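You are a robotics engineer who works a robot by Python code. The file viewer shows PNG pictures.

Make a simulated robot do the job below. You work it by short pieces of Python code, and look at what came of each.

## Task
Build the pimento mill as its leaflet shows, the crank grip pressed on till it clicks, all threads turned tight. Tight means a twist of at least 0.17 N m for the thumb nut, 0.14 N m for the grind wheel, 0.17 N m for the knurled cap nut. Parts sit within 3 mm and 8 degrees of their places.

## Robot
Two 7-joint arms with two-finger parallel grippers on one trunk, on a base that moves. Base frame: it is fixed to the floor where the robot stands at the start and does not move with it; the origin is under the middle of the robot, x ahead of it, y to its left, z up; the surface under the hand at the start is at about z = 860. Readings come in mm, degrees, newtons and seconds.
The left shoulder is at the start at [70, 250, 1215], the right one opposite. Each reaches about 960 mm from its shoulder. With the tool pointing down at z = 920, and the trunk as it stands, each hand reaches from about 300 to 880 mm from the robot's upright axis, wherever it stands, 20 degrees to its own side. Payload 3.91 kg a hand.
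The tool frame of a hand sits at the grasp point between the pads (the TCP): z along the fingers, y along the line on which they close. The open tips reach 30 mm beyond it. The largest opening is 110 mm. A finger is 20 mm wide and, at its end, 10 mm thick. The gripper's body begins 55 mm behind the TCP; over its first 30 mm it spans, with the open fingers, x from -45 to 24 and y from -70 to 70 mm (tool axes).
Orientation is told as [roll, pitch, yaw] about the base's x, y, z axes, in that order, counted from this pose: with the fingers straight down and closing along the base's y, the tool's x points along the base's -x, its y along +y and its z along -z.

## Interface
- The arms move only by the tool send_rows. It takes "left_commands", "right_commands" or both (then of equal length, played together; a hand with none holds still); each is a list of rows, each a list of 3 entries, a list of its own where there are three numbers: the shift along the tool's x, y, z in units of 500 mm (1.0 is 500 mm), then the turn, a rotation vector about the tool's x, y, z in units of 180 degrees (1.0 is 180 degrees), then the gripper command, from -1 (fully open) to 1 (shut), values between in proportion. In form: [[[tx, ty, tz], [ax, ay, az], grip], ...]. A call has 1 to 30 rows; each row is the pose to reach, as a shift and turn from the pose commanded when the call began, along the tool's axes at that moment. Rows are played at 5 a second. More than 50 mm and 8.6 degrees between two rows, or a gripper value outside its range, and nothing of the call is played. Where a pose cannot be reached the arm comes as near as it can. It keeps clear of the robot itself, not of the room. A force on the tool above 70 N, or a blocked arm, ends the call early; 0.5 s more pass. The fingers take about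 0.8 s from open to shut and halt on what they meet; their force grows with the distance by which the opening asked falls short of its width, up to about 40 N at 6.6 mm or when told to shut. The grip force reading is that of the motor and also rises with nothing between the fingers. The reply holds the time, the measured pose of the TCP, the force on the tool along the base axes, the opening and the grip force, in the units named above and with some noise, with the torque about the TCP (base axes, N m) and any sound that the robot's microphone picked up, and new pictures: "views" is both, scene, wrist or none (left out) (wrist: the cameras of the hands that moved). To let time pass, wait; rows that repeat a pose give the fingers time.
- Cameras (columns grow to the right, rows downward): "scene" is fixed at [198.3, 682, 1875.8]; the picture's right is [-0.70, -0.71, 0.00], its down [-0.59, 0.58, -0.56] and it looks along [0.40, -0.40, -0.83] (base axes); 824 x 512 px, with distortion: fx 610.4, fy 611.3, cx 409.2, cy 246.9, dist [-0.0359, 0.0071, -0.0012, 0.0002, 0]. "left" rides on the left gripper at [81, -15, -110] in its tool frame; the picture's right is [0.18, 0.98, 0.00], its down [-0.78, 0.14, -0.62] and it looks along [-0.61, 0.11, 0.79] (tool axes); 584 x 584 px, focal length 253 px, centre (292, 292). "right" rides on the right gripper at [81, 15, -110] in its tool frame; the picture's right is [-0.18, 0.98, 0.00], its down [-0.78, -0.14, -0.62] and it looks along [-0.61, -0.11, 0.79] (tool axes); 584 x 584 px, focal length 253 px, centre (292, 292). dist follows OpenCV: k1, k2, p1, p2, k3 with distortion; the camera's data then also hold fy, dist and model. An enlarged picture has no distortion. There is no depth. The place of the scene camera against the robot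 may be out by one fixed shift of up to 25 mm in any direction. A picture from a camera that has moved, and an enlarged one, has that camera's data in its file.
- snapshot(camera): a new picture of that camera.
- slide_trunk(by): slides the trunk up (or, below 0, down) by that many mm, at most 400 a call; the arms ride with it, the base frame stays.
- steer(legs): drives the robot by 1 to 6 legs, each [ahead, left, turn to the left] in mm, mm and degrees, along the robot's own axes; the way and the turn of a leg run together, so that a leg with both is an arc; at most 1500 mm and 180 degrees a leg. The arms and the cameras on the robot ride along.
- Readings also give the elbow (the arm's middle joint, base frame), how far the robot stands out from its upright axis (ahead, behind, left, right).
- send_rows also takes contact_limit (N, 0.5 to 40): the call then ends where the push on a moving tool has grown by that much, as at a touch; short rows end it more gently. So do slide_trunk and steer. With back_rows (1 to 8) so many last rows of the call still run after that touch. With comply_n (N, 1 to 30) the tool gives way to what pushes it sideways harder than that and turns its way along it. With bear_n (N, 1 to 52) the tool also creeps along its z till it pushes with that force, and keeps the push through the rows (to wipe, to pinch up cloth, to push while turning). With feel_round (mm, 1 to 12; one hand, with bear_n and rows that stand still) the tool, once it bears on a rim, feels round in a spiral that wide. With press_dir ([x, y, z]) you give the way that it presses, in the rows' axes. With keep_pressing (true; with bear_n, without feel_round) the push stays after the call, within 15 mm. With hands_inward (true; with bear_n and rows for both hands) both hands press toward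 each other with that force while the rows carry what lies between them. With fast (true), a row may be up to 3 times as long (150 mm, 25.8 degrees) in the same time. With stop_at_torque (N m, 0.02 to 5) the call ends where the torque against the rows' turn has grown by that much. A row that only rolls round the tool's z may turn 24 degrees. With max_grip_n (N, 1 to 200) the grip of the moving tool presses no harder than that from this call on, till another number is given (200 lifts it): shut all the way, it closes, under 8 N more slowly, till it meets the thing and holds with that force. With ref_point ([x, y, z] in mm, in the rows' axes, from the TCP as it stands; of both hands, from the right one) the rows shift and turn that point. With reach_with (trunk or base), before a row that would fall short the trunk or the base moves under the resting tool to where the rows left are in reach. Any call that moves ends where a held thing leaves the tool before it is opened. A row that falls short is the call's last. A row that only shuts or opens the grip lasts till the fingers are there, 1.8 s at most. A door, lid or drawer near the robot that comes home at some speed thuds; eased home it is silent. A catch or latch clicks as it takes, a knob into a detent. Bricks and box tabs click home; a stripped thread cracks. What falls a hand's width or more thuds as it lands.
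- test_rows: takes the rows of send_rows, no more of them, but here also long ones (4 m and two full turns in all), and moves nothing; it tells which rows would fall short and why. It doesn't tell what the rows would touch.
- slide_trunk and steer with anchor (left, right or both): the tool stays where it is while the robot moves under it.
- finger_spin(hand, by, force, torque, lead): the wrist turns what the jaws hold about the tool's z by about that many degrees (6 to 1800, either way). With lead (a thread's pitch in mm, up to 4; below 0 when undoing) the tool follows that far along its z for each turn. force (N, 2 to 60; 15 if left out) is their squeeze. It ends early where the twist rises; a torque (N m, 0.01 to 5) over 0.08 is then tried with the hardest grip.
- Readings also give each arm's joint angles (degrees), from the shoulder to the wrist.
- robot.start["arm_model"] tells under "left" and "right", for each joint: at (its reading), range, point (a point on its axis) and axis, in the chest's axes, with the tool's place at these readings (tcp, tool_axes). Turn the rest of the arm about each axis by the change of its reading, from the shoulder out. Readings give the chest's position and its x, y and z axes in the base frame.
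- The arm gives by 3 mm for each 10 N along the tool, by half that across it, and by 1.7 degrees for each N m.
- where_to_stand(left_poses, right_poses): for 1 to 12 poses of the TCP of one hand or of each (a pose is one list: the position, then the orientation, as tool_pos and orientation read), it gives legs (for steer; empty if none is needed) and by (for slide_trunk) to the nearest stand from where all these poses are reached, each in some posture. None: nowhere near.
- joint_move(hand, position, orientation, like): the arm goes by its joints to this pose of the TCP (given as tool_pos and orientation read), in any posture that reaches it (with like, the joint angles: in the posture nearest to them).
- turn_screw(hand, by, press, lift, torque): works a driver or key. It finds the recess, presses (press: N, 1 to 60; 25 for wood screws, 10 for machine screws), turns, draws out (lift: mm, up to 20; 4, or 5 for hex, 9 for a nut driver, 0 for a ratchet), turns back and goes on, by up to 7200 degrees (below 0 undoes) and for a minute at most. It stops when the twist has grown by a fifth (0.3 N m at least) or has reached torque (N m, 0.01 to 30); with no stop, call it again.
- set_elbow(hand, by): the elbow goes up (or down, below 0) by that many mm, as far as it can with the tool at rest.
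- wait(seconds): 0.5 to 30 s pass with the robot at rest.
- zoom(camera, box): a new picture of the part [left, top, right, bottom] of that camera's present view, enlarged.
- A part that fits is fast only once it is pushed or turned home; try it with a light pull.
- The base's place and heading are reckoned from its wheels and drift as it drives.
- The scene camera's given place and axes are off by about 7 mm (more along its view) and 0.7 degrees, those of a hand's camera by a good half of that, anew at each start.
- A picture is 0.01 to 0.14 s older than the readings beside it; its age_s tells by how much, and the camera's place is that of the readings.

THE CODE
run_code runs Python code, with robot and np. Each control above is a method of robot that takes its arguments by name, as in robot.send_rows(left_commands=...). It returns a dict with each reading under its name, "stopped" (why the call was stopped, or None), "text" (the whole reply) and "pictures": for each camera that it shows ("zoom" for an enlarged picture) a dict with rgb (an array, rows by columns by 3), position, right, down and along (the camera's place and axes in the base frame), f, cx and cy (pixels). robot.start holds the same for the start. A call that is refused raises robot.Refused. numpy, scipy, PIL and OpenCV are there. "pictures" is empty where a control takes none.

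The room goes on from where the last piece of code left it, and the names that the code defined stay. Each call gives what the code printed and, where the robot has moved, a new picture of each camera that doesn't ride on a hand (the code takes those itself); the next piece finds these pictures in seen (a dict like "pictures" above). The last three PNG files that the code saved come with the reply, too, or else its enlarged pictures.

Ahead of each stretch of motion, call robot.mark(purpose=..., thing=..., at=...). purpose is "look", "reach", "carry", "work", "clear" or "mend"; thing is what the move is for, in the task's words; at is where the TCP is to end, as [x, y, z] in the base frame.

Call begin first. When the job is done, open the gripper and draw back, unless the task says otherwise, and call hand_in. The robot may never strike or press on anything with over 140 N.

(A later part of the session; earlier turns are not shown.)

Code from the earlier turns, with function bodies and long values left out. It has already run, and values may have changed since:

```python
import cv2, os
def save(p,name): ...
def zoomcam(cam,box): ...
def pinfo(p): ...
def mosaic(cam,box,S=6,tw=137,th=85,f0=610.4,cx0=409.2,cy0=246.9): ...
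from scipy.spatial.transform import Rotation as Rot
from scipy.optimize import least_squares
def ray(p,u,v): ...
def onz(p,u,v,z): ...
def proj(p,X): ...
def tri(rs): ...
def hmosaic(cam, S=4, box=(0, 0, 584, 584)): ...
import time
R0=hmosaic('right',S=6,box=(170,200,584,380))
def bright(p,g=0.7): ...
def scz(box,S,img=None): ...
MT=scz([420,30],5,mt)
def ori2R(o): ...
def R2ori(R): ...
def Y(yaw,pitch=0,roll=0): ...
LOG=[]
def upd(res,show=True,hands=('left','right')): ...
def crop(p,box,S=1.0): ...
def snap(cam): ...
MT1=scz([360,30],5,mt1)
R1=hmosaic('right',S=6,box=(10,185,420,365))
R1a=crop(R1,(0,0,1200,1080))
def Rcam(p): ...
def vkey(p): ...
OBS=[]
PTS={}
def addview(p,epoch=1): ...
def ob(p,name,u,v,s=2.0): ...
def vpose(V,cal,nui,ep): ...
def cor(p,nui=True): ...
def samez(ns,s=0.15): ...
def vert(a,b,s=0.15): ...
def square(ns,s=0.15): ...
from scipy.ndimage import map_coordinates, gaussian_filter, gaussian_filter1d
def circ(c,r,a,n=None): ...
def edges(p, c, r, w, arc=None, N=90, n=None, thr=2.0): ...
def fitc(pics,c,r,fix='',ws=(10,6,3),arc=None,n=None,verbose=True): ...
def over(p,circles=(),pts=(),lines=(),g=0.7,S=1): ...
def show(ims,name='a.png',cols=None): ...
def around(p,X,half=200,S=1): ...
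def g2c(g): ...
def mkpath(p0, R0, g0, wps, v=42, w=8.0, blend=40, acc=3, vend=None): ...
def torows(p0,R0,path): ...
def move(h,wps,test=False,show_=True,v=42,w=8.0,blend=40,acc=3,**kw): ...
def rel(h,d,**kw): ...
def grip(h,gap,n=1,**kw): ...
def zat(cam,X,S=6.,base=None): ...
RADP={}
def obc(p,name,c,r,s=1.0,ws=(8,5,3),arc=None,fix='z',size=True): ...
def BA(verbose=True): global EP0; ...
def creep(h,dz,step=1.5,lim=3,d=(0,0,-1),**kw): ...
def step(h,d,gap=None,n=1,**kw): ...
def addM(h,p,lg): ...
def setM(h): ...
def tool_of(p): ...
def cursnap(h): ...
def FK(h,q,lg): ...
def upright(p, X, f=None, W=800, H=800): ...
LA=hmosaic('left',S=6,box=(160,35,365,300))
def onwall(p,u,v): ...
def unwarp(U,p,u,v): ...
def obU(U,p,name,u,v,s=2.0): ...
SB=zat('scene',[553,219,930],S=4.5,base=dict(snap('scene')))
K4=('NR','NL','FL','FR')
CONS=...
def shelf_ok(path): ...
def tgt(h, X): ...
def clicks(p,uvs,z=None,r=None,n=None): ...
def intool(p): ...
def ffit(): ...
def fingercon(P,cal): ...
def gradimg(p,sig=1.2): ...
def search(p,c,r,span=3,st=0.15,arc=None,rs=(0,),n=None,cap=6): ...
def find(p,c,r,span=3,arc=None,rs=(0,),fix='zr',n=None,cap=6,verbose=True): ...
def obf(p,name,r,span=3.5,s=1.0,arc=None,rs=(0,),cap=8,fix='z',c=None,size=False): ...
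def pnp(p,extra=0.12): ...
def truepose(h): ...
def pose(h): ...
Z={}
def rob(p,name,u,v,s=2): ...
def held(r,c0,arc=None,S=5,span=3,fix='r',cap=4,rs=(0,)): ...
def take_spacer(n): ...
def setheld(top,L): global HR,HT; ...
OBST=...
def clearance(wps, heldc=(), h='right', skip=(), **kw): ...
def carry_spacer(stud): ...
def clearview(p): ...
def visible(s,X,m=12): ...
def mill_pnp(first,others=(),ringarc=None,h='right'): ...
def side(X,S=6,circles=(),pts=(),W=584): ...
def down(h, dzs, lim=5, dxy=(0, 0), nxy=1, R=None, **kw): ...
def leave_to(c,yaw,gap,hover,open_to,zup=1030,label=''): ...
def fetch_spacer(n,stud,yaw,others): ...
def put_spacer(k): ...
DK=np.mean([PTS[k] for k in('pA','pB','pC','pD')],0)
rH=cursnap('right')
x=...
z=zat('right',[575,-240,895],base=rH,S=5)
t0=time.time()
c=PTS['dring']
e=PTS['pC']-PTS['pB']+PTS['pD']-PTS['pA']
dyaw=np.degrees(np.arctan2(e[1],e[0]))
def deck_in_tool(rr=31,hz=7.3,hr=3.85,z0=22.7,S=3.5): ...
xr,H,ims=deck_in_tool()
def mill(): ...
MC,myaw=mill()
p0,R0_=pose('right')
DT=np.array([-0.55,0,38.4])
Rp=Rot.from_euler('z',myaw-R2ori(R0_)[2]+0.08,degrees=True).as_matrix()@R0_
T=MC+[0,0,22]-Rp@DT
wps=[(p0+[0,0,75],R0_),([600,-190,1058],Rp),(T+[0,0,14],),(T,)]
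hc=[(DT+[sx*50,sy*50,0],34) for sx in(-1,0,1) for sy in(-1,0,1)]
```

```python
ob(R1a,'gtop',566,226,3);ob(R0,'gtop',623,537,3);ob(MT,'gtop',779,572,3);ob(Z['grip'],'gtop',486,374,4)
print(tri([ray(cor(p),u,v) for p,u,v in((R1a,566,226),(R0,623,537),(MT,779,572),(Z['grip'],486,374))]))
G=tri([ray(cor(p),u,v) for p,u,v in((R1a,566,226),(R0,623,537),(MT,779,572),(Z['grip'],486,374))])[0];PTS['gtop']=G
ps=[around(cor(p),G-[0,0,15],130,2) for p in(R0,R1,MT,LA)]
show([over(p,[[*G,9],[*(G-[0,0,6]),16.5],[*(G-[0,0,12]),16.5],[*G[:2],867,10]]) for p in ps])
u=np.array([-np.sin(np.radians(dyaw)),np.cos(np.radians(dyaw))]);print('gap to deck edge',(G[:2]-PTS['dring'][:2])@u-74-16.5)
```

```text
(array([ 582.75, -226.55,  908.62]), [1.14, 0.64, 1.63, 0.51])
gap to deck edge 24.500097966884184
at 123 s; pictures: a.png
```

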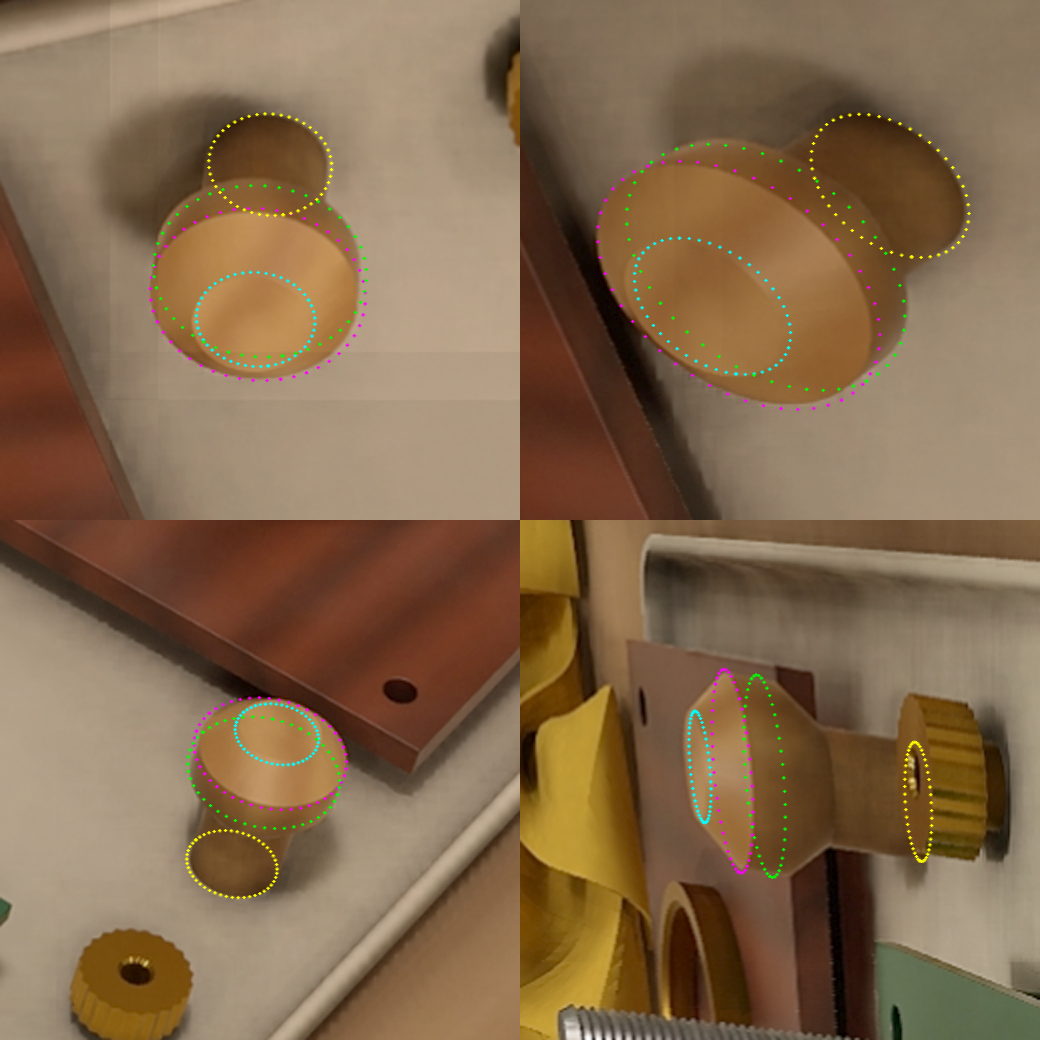

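```python
OBS[:]=[o for o in OBS if o[1]!='gtop']
OBST['grip']=(G[0],G[1],16.5,910)
assert clearance(wps,hc,blend=40)>8
move('right',wps,v=36)
rI=cursnap('right');xr,H,ims=deck_in_tool(hz=8)
show([rI,side(MC+[0,0,0],S=2.2)]+ims[:1])
```

```text
clear: {'shaft': 40, 'grip': 13, 'tNR': 22, 'tNL': 22, 'tFL': 22, 'tFR': 22} shelf []
t 127.7 stopped: None
  right [552.0, 218.0, 1044.1] [-0.3, -0.2, 3.8] F [0.7, 0.9, -2.0] T [-0.03, 0.0, -0.01] gap 61.5 gf 40.2 elb [594.5, -148.9, 1189.4] q [ 84.  22. -82. 106. -94.  98. -83.]
  >> right joints allow a turn about the tool's z of: [260.0, -80.0]
score 0.99 circle [-0.58 -0.   22.24 31.  ] n 89 inl 84 med 0.13
score 0.92 circle [ 61.36 -62.06  30.24   3.92] n 89 inl 78 med 0.36
score 0.96 circle [61.49 62.   30.24  3.96] n 89 inl 71 med 0.61
ring [-0.58 -0.   22.24 31.  ] holes {'NR': array([ 61.36, -62.06,  30.24]), 'NL': array([61.49, 62.  , 30.24])} pitch 124.06375035764562
at 128 s; pictures: scene, a.png
```

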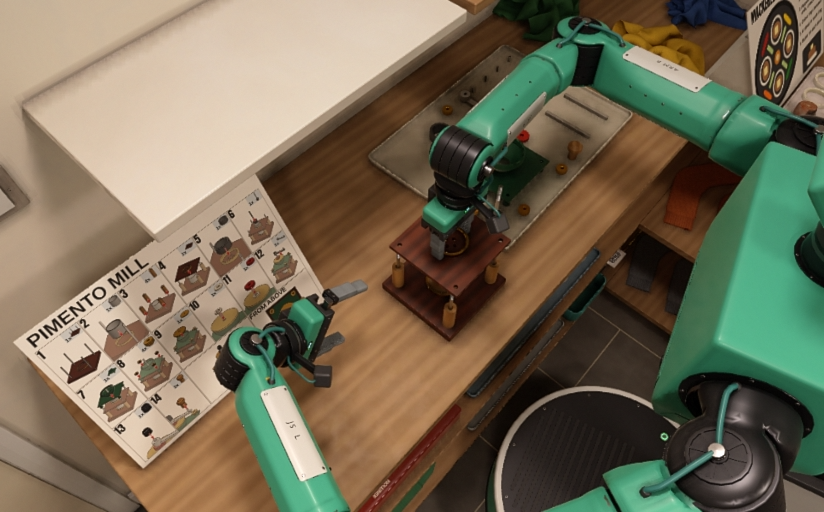

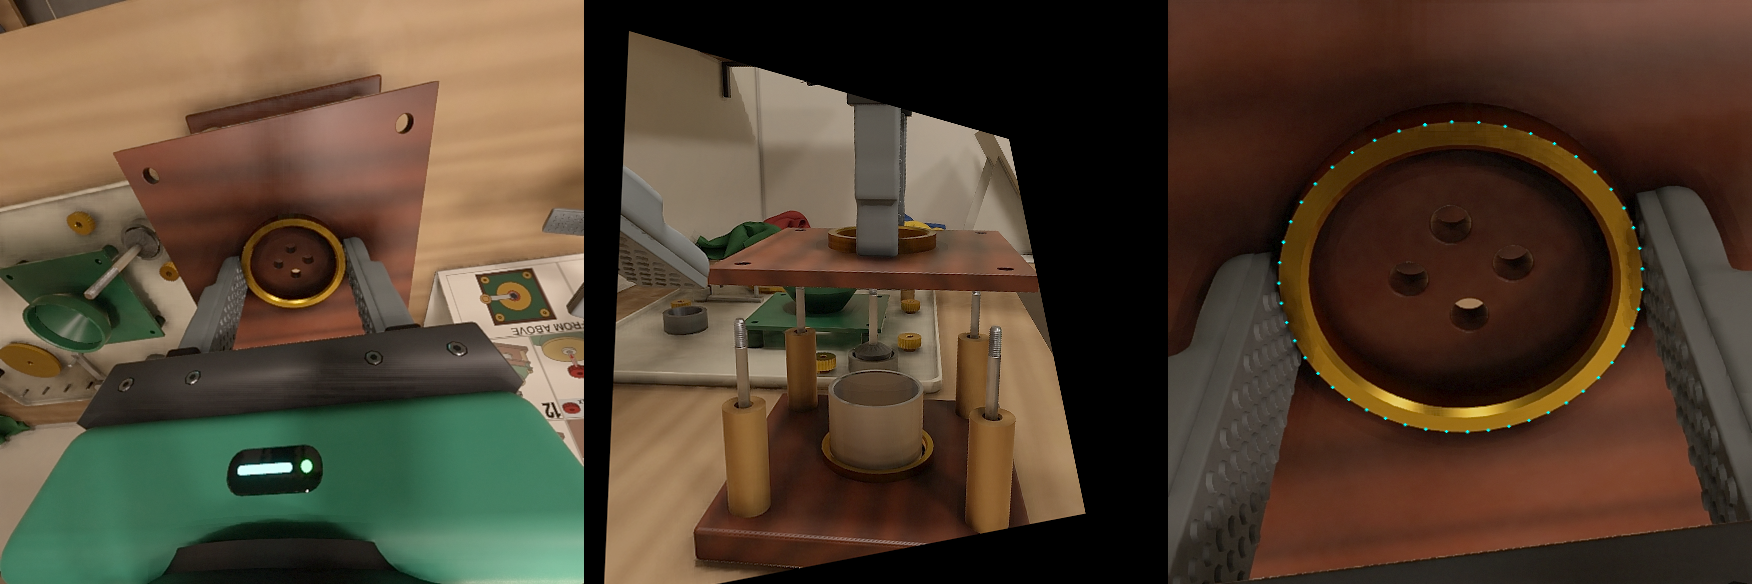

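```python
FEAT={'shaft':(2.9,12),'gA':(4,6),'gB':(4,6),'gD':(4,6),'gC':(4,6)}
def tray_pnp(names=('gB','gA','gD','shaft')):
    s=cursnap('right');clearview(s);ims=[]
    for i,n in enumerate(names):
        r,cap=FEAT[n];z=zat('right',PTS[n],base=s);x=obf(z,n,r,span=4 if i==0 else 2.2,cap=cap,rs=(-.15,0,.15),s=1.5);ims.append(over(around(cor(z),x[:3],90),[x],S=2));pnp(s)
    return ims
def baselines(hw=83,z=None):
    c,yw=mill();Q=Rot.from_euler('z',yw,degrees=True).as_matrix();z=z or PTS['mNR'][2]
    C=[np.array([c[0],c[1],z])+Q@[sx*hw,sy*hw,0] for sx,sy in((-1,-1),(-1,1),(1,1),(1,-1))]
    return C,[(C[i],C[(i+1)%4]) for i in range(4)]
ims=tray_pnp();t,R=truepose('right');print(t,R2ori(R),t+R@DT,MC)
C,Ls=baselines()
zs_=[zat('right',C[i],base=rI) for i in(0,1)]
show(ims+[over(around(cor(z),C[i],90),lines=Ls,S=2) for i,z in enumerate(zs_)],'a.png')
show([over(around(cor(LA),C[1],90),lines=Ls,S=2),over(around(cor(LA),C[2],90),lines=Ls,S=2),over(around(cor(SB),C[0],90),lines=Ls,S=2),over(around(cor(SB),C[2],90),lines=Ls,S=2)],'b.png')
```

```text
score 0.96 circle [600.83 -21.03 893.37   3.81] n 89 inl 89 med 0.13
pnp shift [ 0.06 -0.2   0.22] [-0.   -0.01 -0.  ] res mm [-0.01  0.01]
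score 0.98 circle [ 610.41 -145.03  893.37    3.8 ] n 89 inl 89 med 0.23
pnp shift [ 0.02 -0.13  0.29] [-0.   -0.01 -0.  ] res mm [ 0.02  0.02 -0.03 -0.01]
score 1.00 circle [724.35 -12.21 893.35   3.8 ] n 89 inl 89 med 0.12
pnp shift [-0.07  0.07  0.51] [-0.01 -0.    0.  ] res mm [-0.03 -0.01 -0.01 -0.06  0.07  0.11]
score 0.86 circle [588.4   33.83 981.23   2.99] n 89 inl 83 med 0.09
pnp shift [-0.1   0.5  -0.14] [-0.04 -0.07 -0.03] res mm [-0.25  0.14 -0.12  0.04 -0.05  0.29  0.28 -0.25]
[ 551.62  217.37 1044.6 ] [-0.36 -0.24  3.82] [ 552.35  217.18 1006.2 ] [554.45 218.38 987.18]
at 128 s; pictures: a.png, b.png
```

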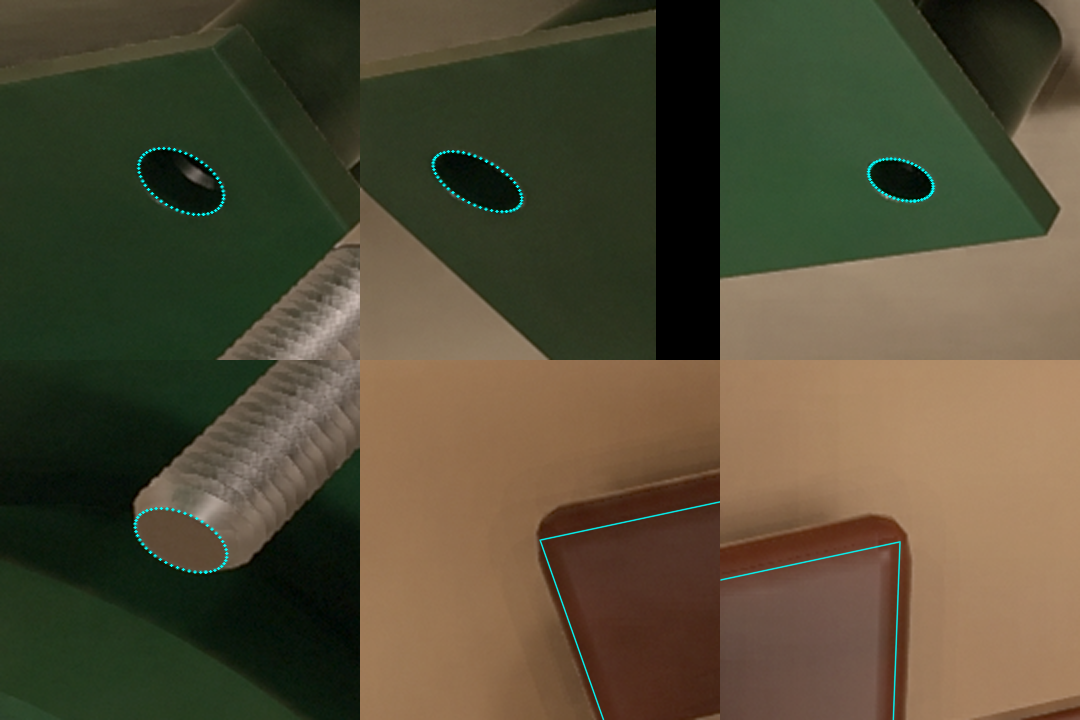

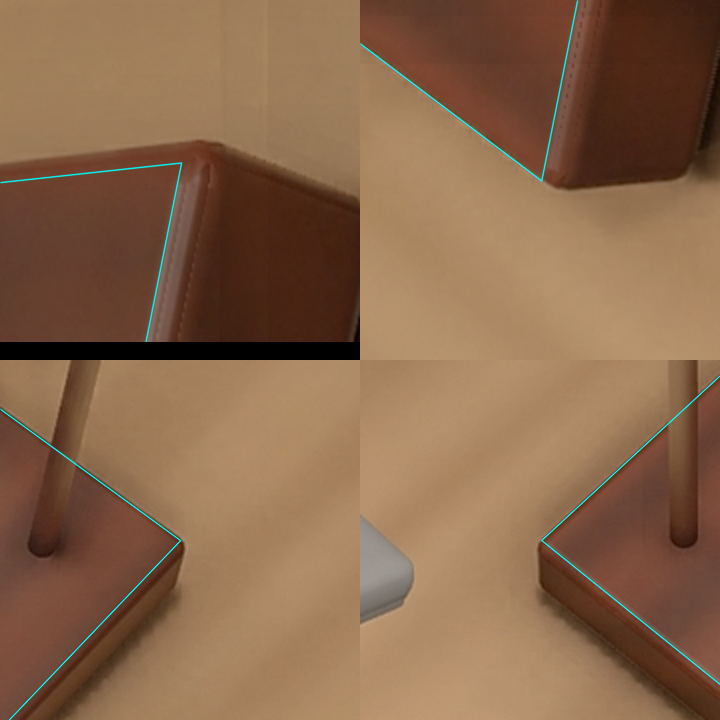

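```python
def partial(R,Rt,k): return Rot.from_rotvec(k*Rot.from_matrix(Rt@R.T).as_rotvec()).as_matrix()@R
t,R=truepose('right');Rn=partial(R,Rp,0.75)
e=MC+[0,0,3.5]-(t+Rn@DT);e[:2]*=0.85
move('right',[(t+e+[0,0,5],Rn),(t+e,Rn)],v=10,acc=2)
ims=tray_pnp();t,R=truepose('right');print(t,R2ori(R),t+R@DT,MC)
def holes_vs_studs(HC,zt):
    t,R=truepose('right')
    for k,(sx,sy) in dict(NR=(1,-1),NL=(1,1),FL=(-1,1),FR=(-1,-1)).items():
        print(k,(t+R@(HC[0]+Rot.from_euler('z',HC[1],degrees=True).as_matrix()@[62*sx,62*sy,0])-PTS['t'+k]).round(1),end='; ')
    print()
holes_vs_studs((DT,-0.06),0)
s=cursnap('right');ims=[]
for k in('NL','NR'):
    z=zat('right',PTS['t'+k],base=s);ims.append(over(around(cor(z),PTS['t'+k],146),[[*PTS['t'+k],2]],S=2))
for k in('NL','FL'):
    U=side(PTS['t'+k]+[0,0,5]);ims.append(over(U,[[*PTS['t'+k],2]]))
show(ims)
```

```text
t 128.5 stopped: None
  right [552.2, 218.2, 1026.4] [-0.4, -0.1, 3.3] F [-0.4, 0.5, -2.1] T [0.03, 0.0, -0.01] gap 61.5 gf 39.8 elb [594.7, -148.1, 1183.0] q [ 82.  22. -83. 106. -96.  97. -83.]
  >> right joints allow a turn about the tool's z of: [260.0, -80.0]
score 0.91 circle [600.31 -22.59 893.37   3.83] n 89 inl 82 med 0.17
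pnp shift [ 0.75  0.64 -0.25] [-0.01  0.02 -0.  ] res mm [0.04 0.02]
score 0.71 circle [ 610.63 -145.86  893.37    3.78] n 38 inl 38 med 0.17
pnp shift [ 0.93  0.2  -0.66] [-0.    0.04  0.01] res mm [-0.08  0.12  0.11 -0.11]
score 1.00 circle [724.23 -11.95 893.35   3.8 ] n 89 inl 89 med 0.13
pnp shift [ 0.88  0.3  -0.5 ] [-0.02  0.04  0.02] res mm [-0.09  0.05  0.15 -0.17 -0.03  0.18]
score 0.89 circle [588.41  34.1  981.23   2.99] n 89 inl 84 med 0.11
pnp shift [ 0.79  0.47 -1.07] [-0.05  0.   -0.01] res mm [-0.2   0.2   0.06 -0.07 -0.07  0.35  0.13 -0.22]
[ 552.51  218.82 1028.54] [-0.5  -0.12  3.29] [553.16 218.52 990.14] [554.45 218.38 987.18]
NR [-1.2 -0.   3.4]; NL [-1.4 -0.   2.3]; FL [-1.4  0.3  2.5]; FR [-1.1  0.3  3.7];
at 129 s; pictures: scene, a.png
```

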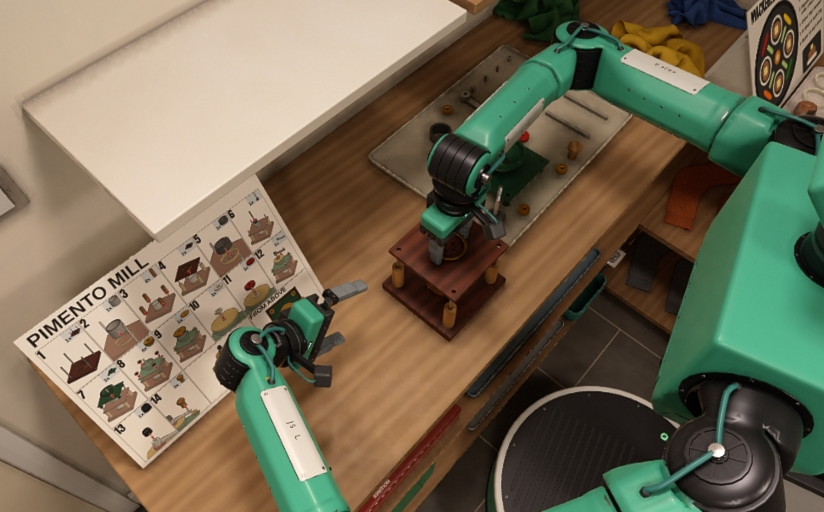

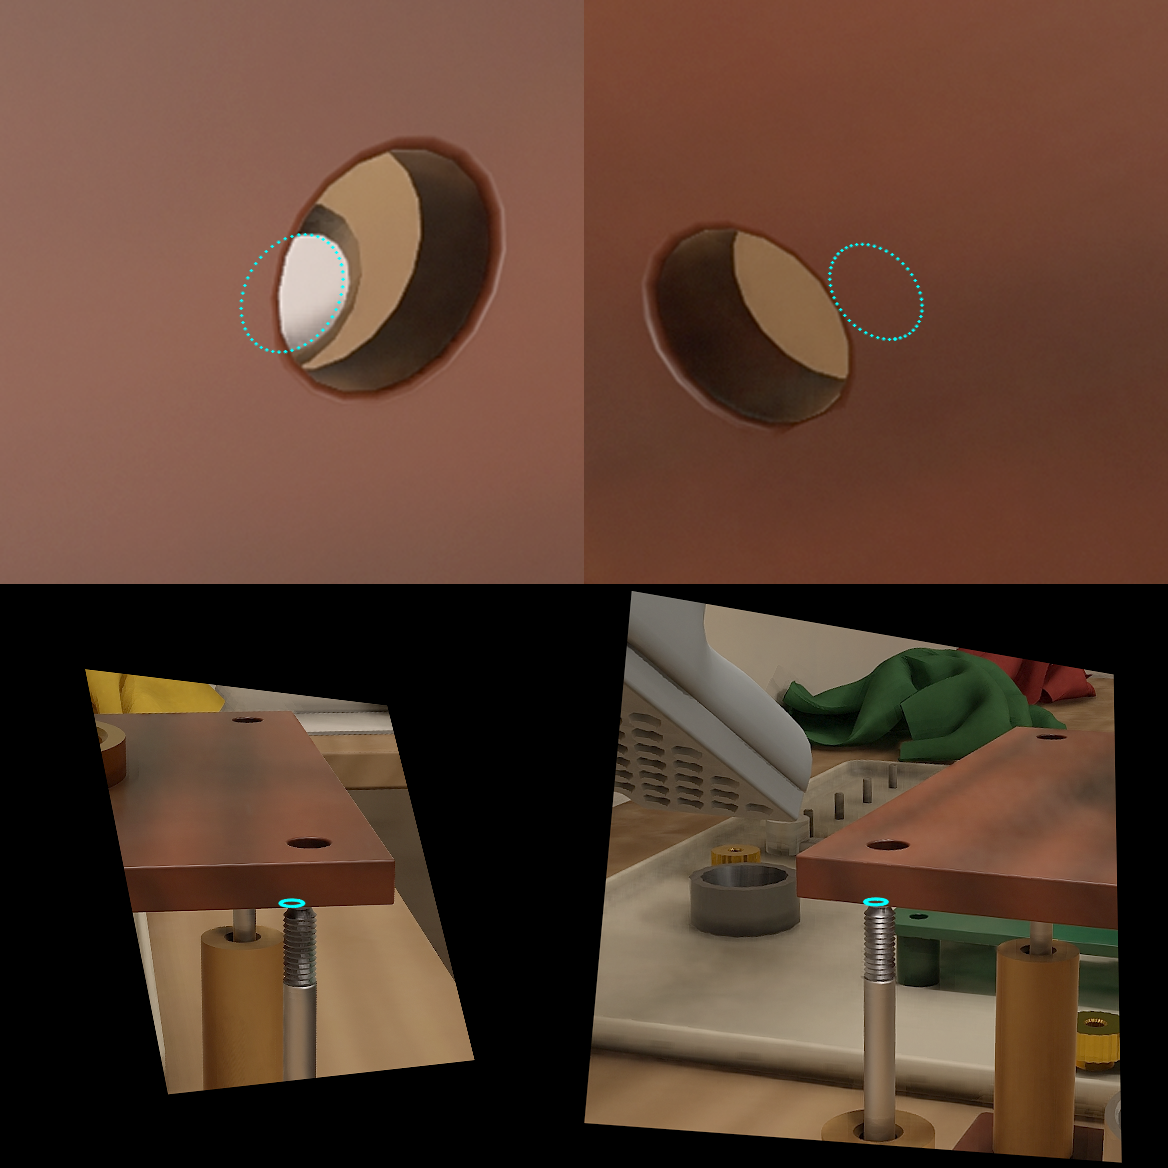

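```python
res=down('right',[(0.5,1),(8,2),(44,5),(52,2)],lim=5,dxy=(1.3,-0.1))
t,R=pose('right');print(t+R@DT)
show([side(MC-[0,0,45],S=2.2),cursnap('right')])
```

```text
t 132.1 stopped: None
  right [553.9, 220.3, 978.4] [0.0, 0.1, 3.3] F [-0.8, -1.5, 3.0] T [0.01, -0.06, 0.01] gap 61.5 gf 39.8 elb [590.4, -152.5, 1155.1] q [  79.   22.  -85.  105. -100.   93.  -84.]
  >> right joints allow a turn about the tool's z of: [260.0, -80.0]
[554.13 219.23 941.64]
at 132 s; pictures: scene, a.png
```

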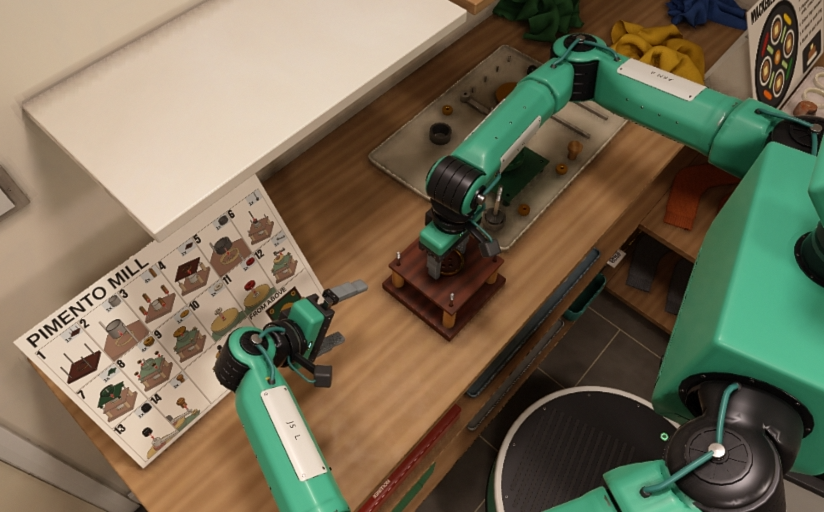

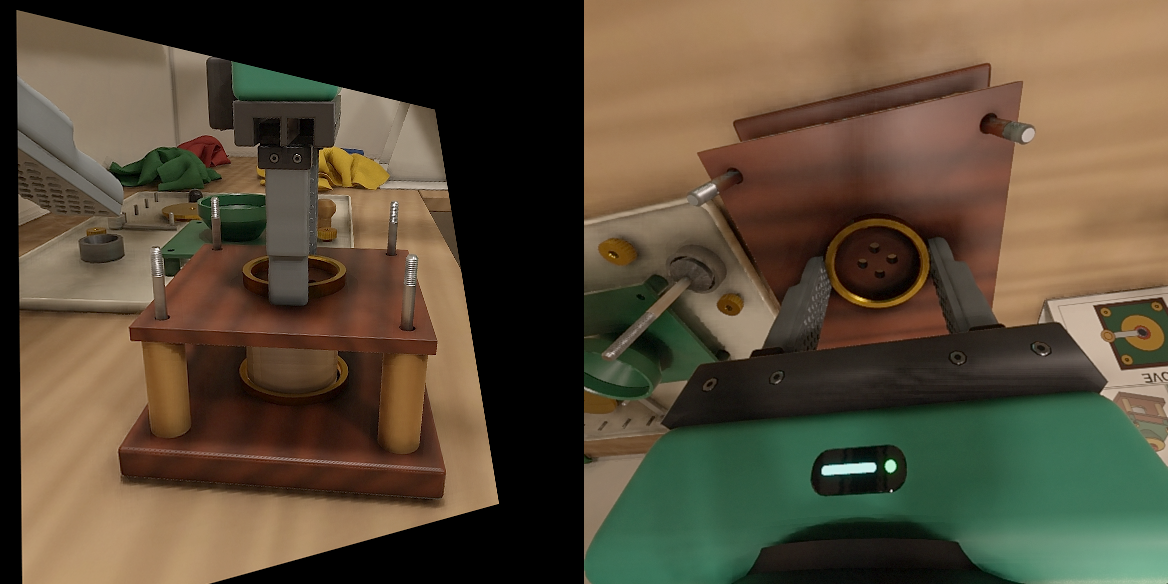

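```python
robot.mark(purpose='clear',thing='the deck board',at=[554,218,1032]);grip('right',74)
s=cursnap('right');ims=mill_pnp('tNL',('tNR',))
z=zat('right',[*MC[:2],958],base=s,S=4);x=find(cor(z),[*MC[:2],958],31,span=3,fix='r');print('deck ring',x);PTS['dringB']=x[:3].copy();ims.append(over(cor(z),[x]))
show(ims,'b.png')
p0,R0_=pose('right');c=PTS['burr']
robot.mark(purpose='reach',thing='the ring burr (leaflet step 5)',at=[round(c[0]),round(c[1]),907])
wps=[([p0[0],p0[1],1036],R0_,70),([660,80,1030],Y(3),66),([740,-10,995],),([c[0],c[1],970],Y(3),64),([c[0],c[1],945],)]
assert clearance(wps,blend=30)>5
move('right',wps,blend=30);rJ=cursnap('right')
z=zat('right',c,base=rJ,S=5);show([rJ,over(cor(z),[[*c,24.5]])])
```

```text
t 133.6 stopped: None
  right [553.2, 219.2, 978.3] [0.0, 0.2, 3.2] F [0.1, 0.0, -0.1] T [0.02, 0.0, 0.03] gap 74.3 gf 0.1 elb [589.3, -149.8, 1155.0] q [  79.   22.  -85.  105. -100.   93.  -84.]
  >> right joints allow a turn about the tool's z of: [260.0, -80.0]
score 0.93 circle [489.73 276.45 987.22   1.97] n 89 inl 89 med 0.16
pnp shift [-0.64  0.32  0.05] [ 0.  0. -0.] res mm [ 0.   -0.01]
score 0.54 circle [495.99 153.89 987.15   1.96] n 89 inl 87 med 0.15
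pnp shift [-0.74  0.    0.73] [ 0.    0.   -0.01] res mm [ 0.   -0.01 -0.01  0.01]
score 1.00 circle [554.38 218.77 957.64  31.  ] n 89 inl 89 med 0.13
deck ring [554.38 218.77 957.64  31.  ]
clear: {'hopper': 39, 'tFR': 14} shelf []
t 137.1 stopped: None
  right [825.1, -56.7, 943.4] [0.0, -0.3, 2.9] F [0.2, 0.4, 0.3] T [-0.04, 0.01, 0.0] gap 64.3 gf 0.1 elb [547.8, -312.2, 1159.7] q [  76.   46.  -81.   75.  -99.   86. -137.]
  >> right joints allow a turn about the tool's z of: [310.0, -30.0]
at 137 s; pictures: scene, b.png, a.png
```

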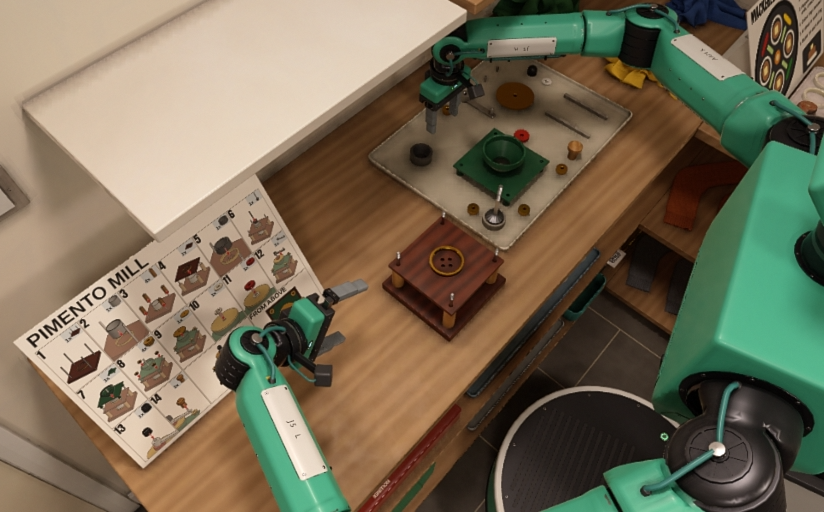

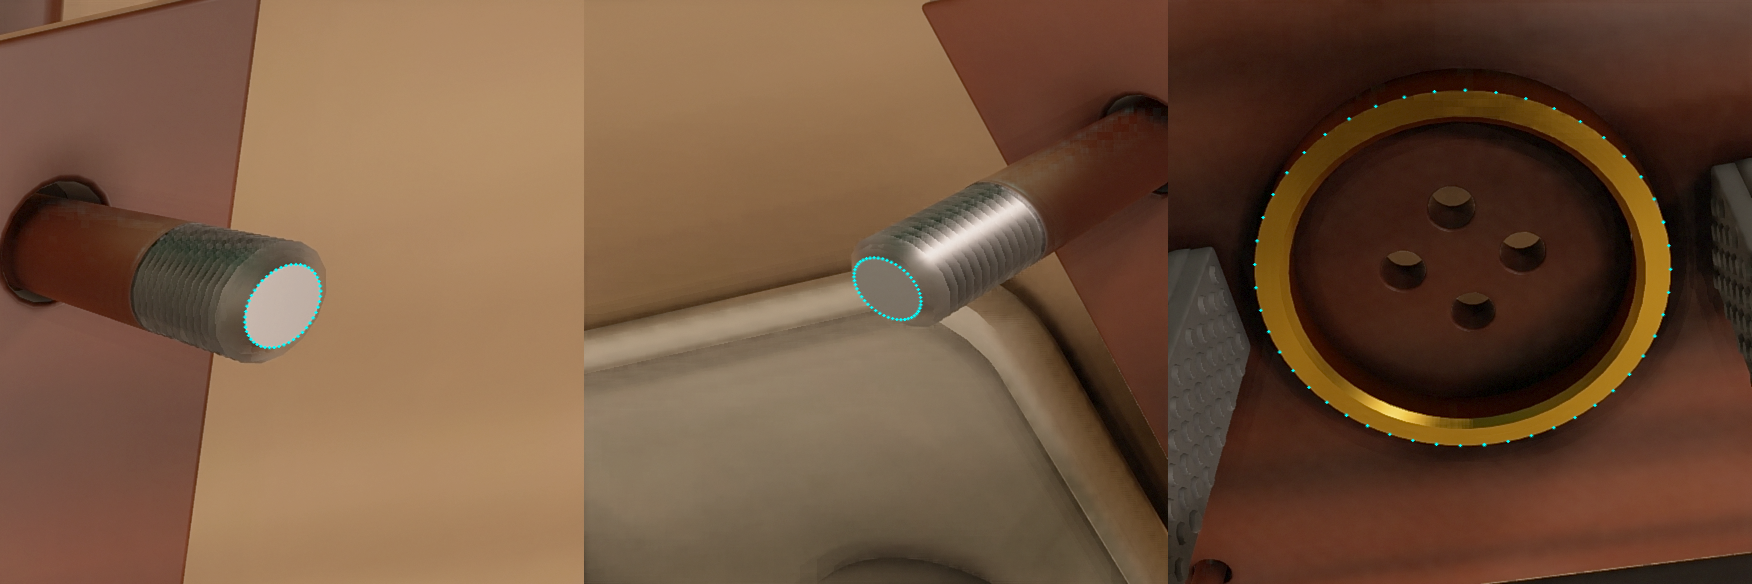

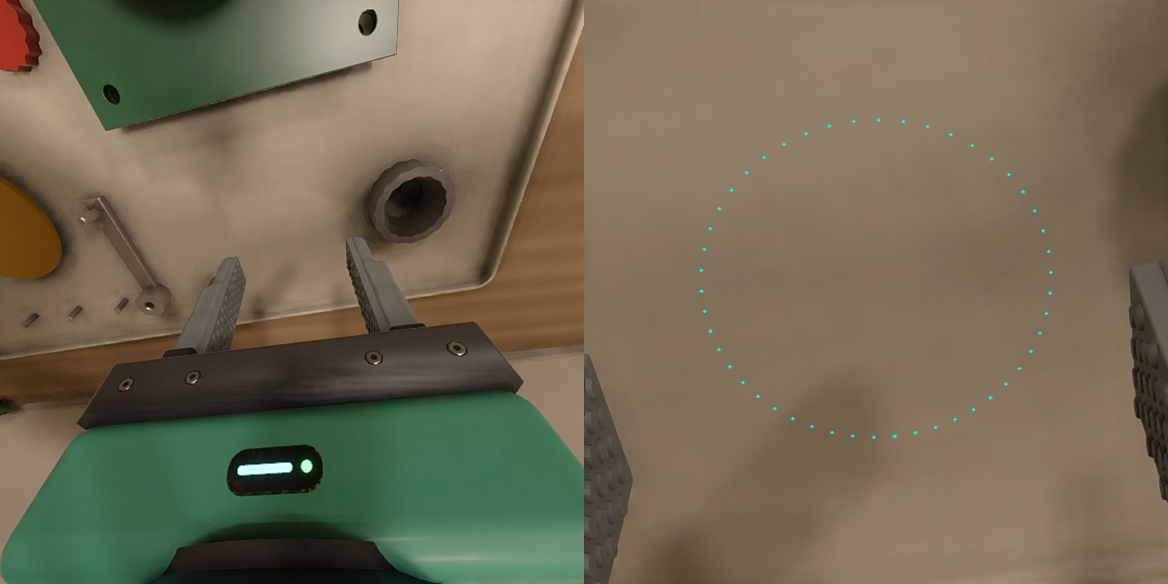

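```python
q=cor(rJ,False);b0=onz(q,413,203,889);print(b0)
z=zat('right',b0-[0,0,8],base=rJ,S=5)
mt2=mosaic('scene',[360,30,600,260],S=5);MT2=scz([360,30],5,mt2);MT2['cam']='scene'
show([over(cor(z),[[*b0,24.5]]),side(b0)],'a.png');show([crop(MT1,(0,0,1200,1150),0.7),crop(MT2,(0,0,1200,1150),0.7)],'b.png')
print(LOG[-1]['text'])
```

```text
[807.87  21.28 889.  ]
time: 137.1
left_tool_pos: [586.6, 442.0, 992.7]
left_orientation: [-59.9, 0.1, 0.2]
left_ft_force: [0.1, -0.8, 0.4]
left_ft_torque: [0.0, -0.01, 0.02]
left_finger_gap: 109.5
left_grasp_force: 0.0
left_joint angles: [60.3, 45.4, -63.6, 82.2, -52.1, 77.6, -171.2]
left_elbow: [215.7, 681.6, 1090.4]
right_tool_pos: [825.1, -56.7, 943.4]
right_orientation: [0.0, -0.3, 2.9]
right_ft_force: [0.2, 0.4, 0.3]
right_ft_torque: [-0.04, 0.01, 0.0]
right_finger_gap: 64.3
right_grasp_force: 0.1
right_joint angles: [76.5, 45.8, -81.4, 75.1, -99.1, 86.0, -137.0]
right_elbow: [547.8, -312.2, 1159.7]
right joints allow a turn about the tool's z of: [310.0, -30.0]
trunk travel left (down, up): [-663.0, 277.0]
robot x, y, heading: [56.1, 89.3, 17.0]
stands out: [747.0, 290.0, 606.0, 598.0]
chest position: [61.2, 87.6, 1226.8]
chest axes: [[0.9564, 0.292, -0.0043], [-0.292, 0.9564, 0.0001], [0.0042, 0.0012, 1.0]]
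at 137 s; pictures: a.png, b.png
```

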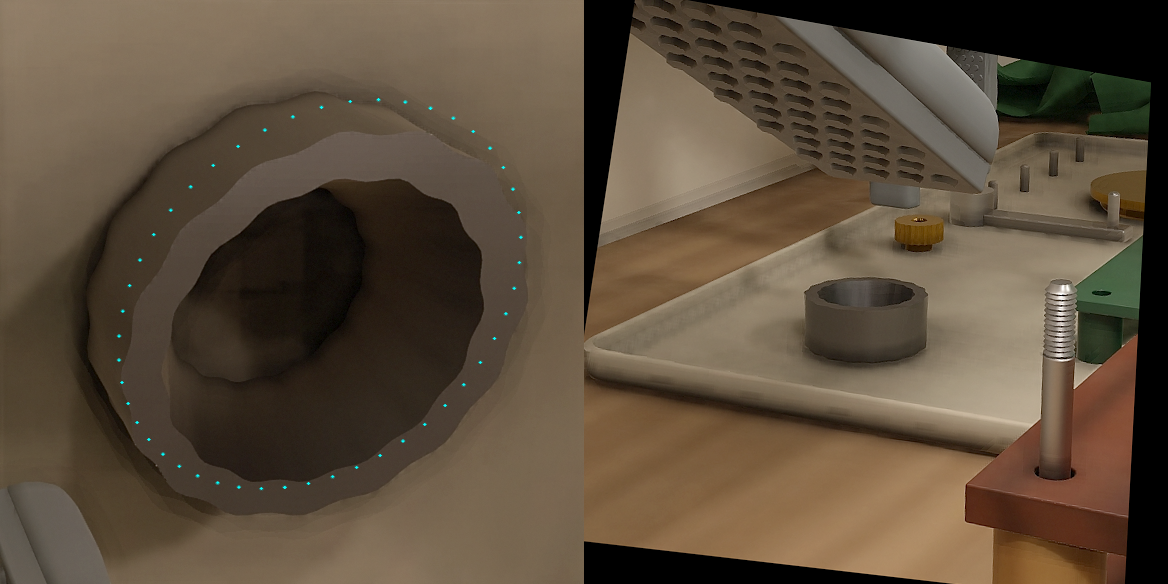

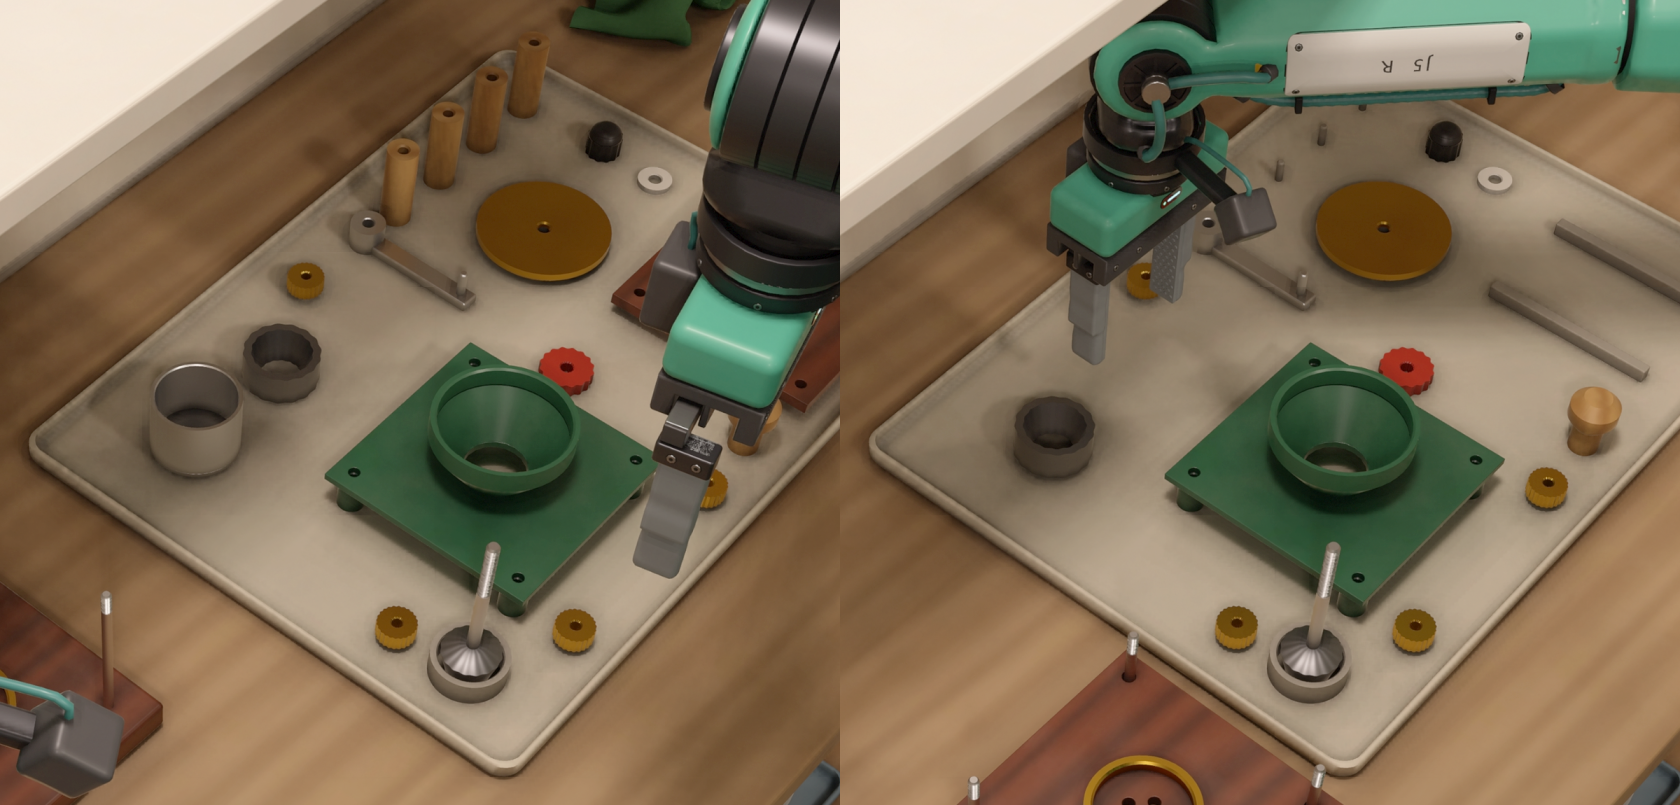

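```python
def gear_pts(x,N,a): return np.asarray(x[:3])+((x[3]+x[4]*np.cos(N*a)+x[5]*np.sin(N*a))[:,None]*np.stack([np.cos(a),np.sin(a),0*a],1))
def fitg(p,c,r,N,amp,span=2.5,fix='z',arc=None,cap=5,ws=(4,3,3),verbose=True):
    gx,gy=gradimg(p);H,W=gx.shape[:2];a0=np.arctan2(*(p['position'][:2]-np.array(c[:2]))[::-1])
    a=a0+np.radians(np.concatenate([np.linspace(x,y,max(4,int(240*(y-x)/360))) for x,y in (arc or [(0,358.5)])]))
    d=np.arange(-span,span+1e-6,max(0.15,span/16));D=np.array([[x,y,0] for x in d for y in d]);best=None
    for dr in(-.3,0,.3):
      for ph in np.arange(0,2*np.pi,np.pi/3):
        x=np.array([*c,r+dr,amp*np.cos(ph),amp*np.sin(ph)]);C=gear_pts(x,N,a);t=proj(p,gear_pts(x,N,a+1e-3))-proj(p,C);t/=np.linalg.norm(t,axis=1)[:,None]
        uv=proj(p,C[None]+D[:,None])-0.5;u=np.clip(np.round(uv[...,0]).astype(int),0,W-1);v=np.clip(np.round(uv[...,1]).astype(int),0,H-1)
        g=np.linalg.norm(gx[v,u]*t[None,:,1,None]-gy[v,u]*t[None,:,0,None],axis=2);s=np.tanh(g/cap).mean(1);i=s.argmax()
        if best is None or s[i]>best[0]: x[:3]+=D[i];best=(s[i],x)
    x=best[1];im=255*(p['rgb']/255.)**0.7
    if 'r' in fix:
        k=r/x[3];x[:3]=p['position']+(x[:3]-p['position'])*k;x[3]=r
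    free=[i for i,k in enumerate('xyzrab') if k not in fix]
    for w in ws:
        uv=proj(p,gear_pts(x,N,a));t=proj(p,gear_pts(x,N,a+1e-3))-uv;t/=np.linalg.norm(t,axis=1)[:,None];nr=np.stack([t[:,1],-t[:,0]],1)
        s=np.arange(-w-2,w+2.01,0.5);q=uv[:,None]+nr[:,None]*s[None,:,None]-0.5
        pr=np.stack([map_coordinates(im[...,k],[q[...,1],q[...,0]],order=1,mode='nearest') for k in range(3)],-1)
        g=np.linalg.norm(gaussian_filter1d(pr,2,axis=1,order=1),axis=2)*2;g[:,:4]=0;g[:,-4:]=0;i=g.argmax(1);ok=g[np.arange(len(i)),i]>1.5;e=uv+nr*s[i][:,None]
        def f(y):
            z=x.copy();z[free]=y;return ((proj(p,gear_pts(z,N,a))-e)*nr).sum(1)[ok]
        so=least_squares(f,x[free],loss='cauchy',f_scale=1.2);x[free]=so.x
    if verbose: print('gear score %.2f'%best[0],x[:4],'amp %.2f'%np.hypot(x[4],x[5]),'peak at %.1f'%(np.degrees(np.arctan2(x[5],x[4]))/N),'n',ok.sum(),'med %.2f'%np.median(np.abs(so.fun)))
    return x
def overg(p,x,N,S=1,**kw):
    im=over(p,S=S,**kw)
    for u,v in proj(p,gear_pts(x,N,np.linspace(0,2*np.pi,6*N)))*S: cv2.circle(im,(int(u*8-4),int(v*8-4)),7,(0,255,255),-1,cv2.LINE_AA,3)
    return im
q=cor(z);x=clicks(q,[(240,178),(345,132),(470,155),(525,290),(430,437),(240,514),(135,430),(135,310)],z=889);print(x)
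xb=fitg(q,x[:3],x[3],16,0.35,cap=3)
robot.mark(purpose='reach',thing='the ring burr, at its new place',at=[round(xb[0]),round(xb[1]),908])
t,R=tool_of(rJ);p0,R0_=pose('right')
move('right',[(p0+[xb[0]-t[0],xb[1]-t[1],938-p0[2]],Y(3),63)],v=26)
s=cursnap('right');z2=zat('right',xb[:3]-[0,0,5],base=s,S=4.5);xb2=fitg(cor(z2),xb[:3],xb[3],16,0.35,cap=3,span=3.5)
show([overg(q,xb,16),overg(cor(z2),xb2,16,circles=[[*xb2[:2],866.7,25]])]);print(tool_of(s)[0],pose('right')[0])
```

```text
[811.26  22.19 889.    24.63]
gear score 0.92 [811.8   22.65 889.    24.91] amp 0.40 peak at 4.3 n 239 med 0.03
t 138.9 stopped: None
  right [812.2, 24.9, 934.0] [0.0, 0.0, 2.8] F [0.3, 0.1, -0.9] T [-0.01, 0.01, -0.02] gap 63.2 gf 0.1 elb [566.4, -262.0, 1152.5] q [  76.   38.  -82.   74. -100.   86. -130.]
  >> right joints allow a turn about the tool's z of: [320.0, -40.0]
gear score 0.54 [808.33  18.84 889.    25.52] amp 0.19 peak at 2.3 n 188 med 1.44
[812.71  23.02 935.83] [812.72  23.64 936.04]
at 139 s; pictures: scene, a.png
```

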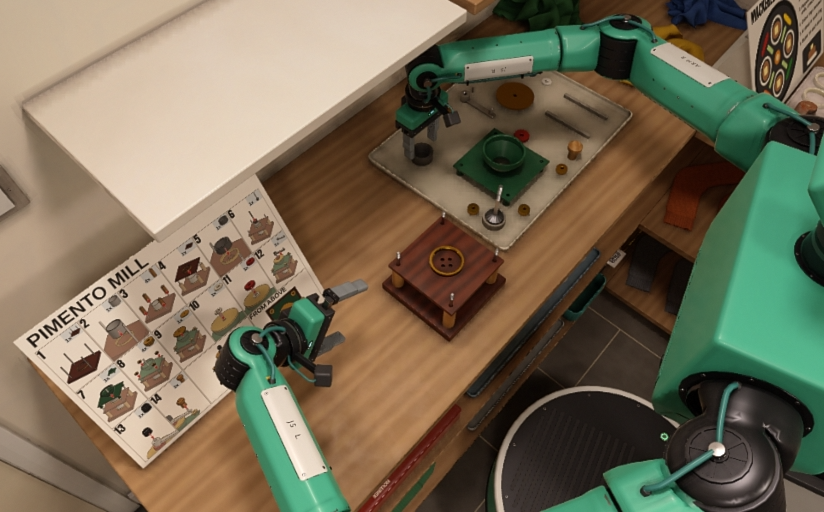

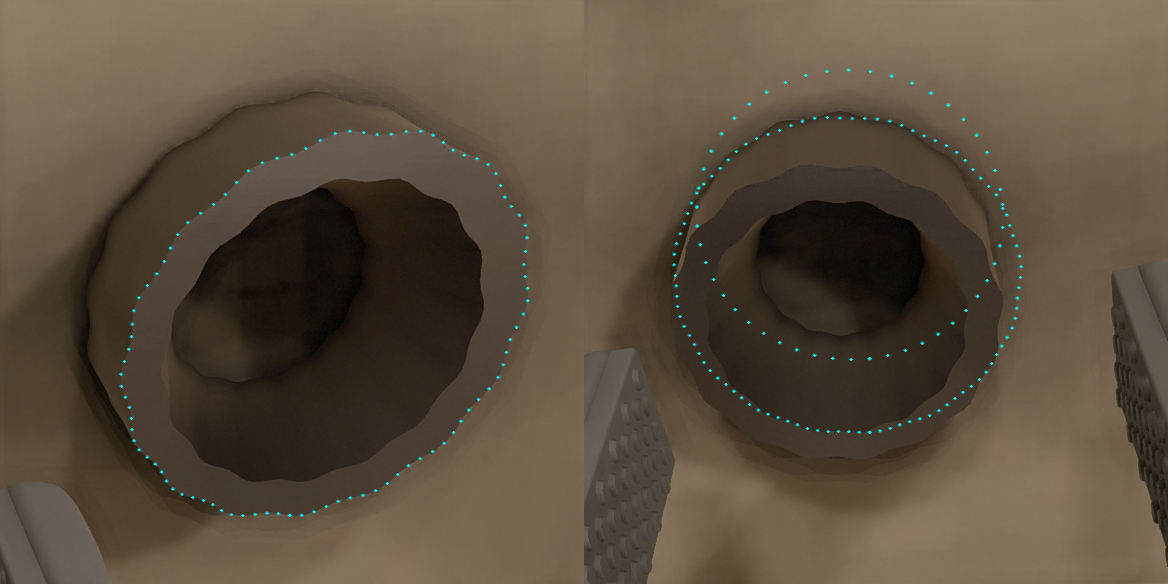

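```python
q=cor(z2);x=clicks(q,[(254,165),(92,300),(254,458),(418,300),(140,205),(372,205),(140,415),(370,412)],z=889);print(x)
xb2=fitg(q,x[:3],x[3],16,0.4,cap=3,span=2)
print(tri([ray(cor(z),*proj(cor(z),xb[:3])),ray(q,*proj(q,xb2[:3]))]))
S2=zat('scene',xb[:3]);xs1=fitg(cor(around(MT2,xb[:3],130)),xb[:3],24.6,16,.4,cap=3,span=4);xs2=fitg(cor(S2),xb[:3],24.6,16,.4,cap=3,span=6)
show([overg(q,xb2,16,circles=[[*xb2[:2],866.7,25]]),overg(cor(S2),xs2,16)])
```

```text
[813.71  16.74 889.    24.7 ]
gear score 0.87 [813.96  16.38 889.    24.81] amp 0.40 peak at 2.7 n 237 med 0.01
(array([807.19,  17.57, 900.87]), [0.35, 0.35])
gear score 0.91 [813.74  18.95 889.    24.86] amp 0.39 peak at 3.1 n 229 med 0.51
gear score 0.77 [813.81  17.   889.    25.01] amp 0.42 peak at 3.0 n 212 med 0.02
at 139 s; pictures: a.png
```

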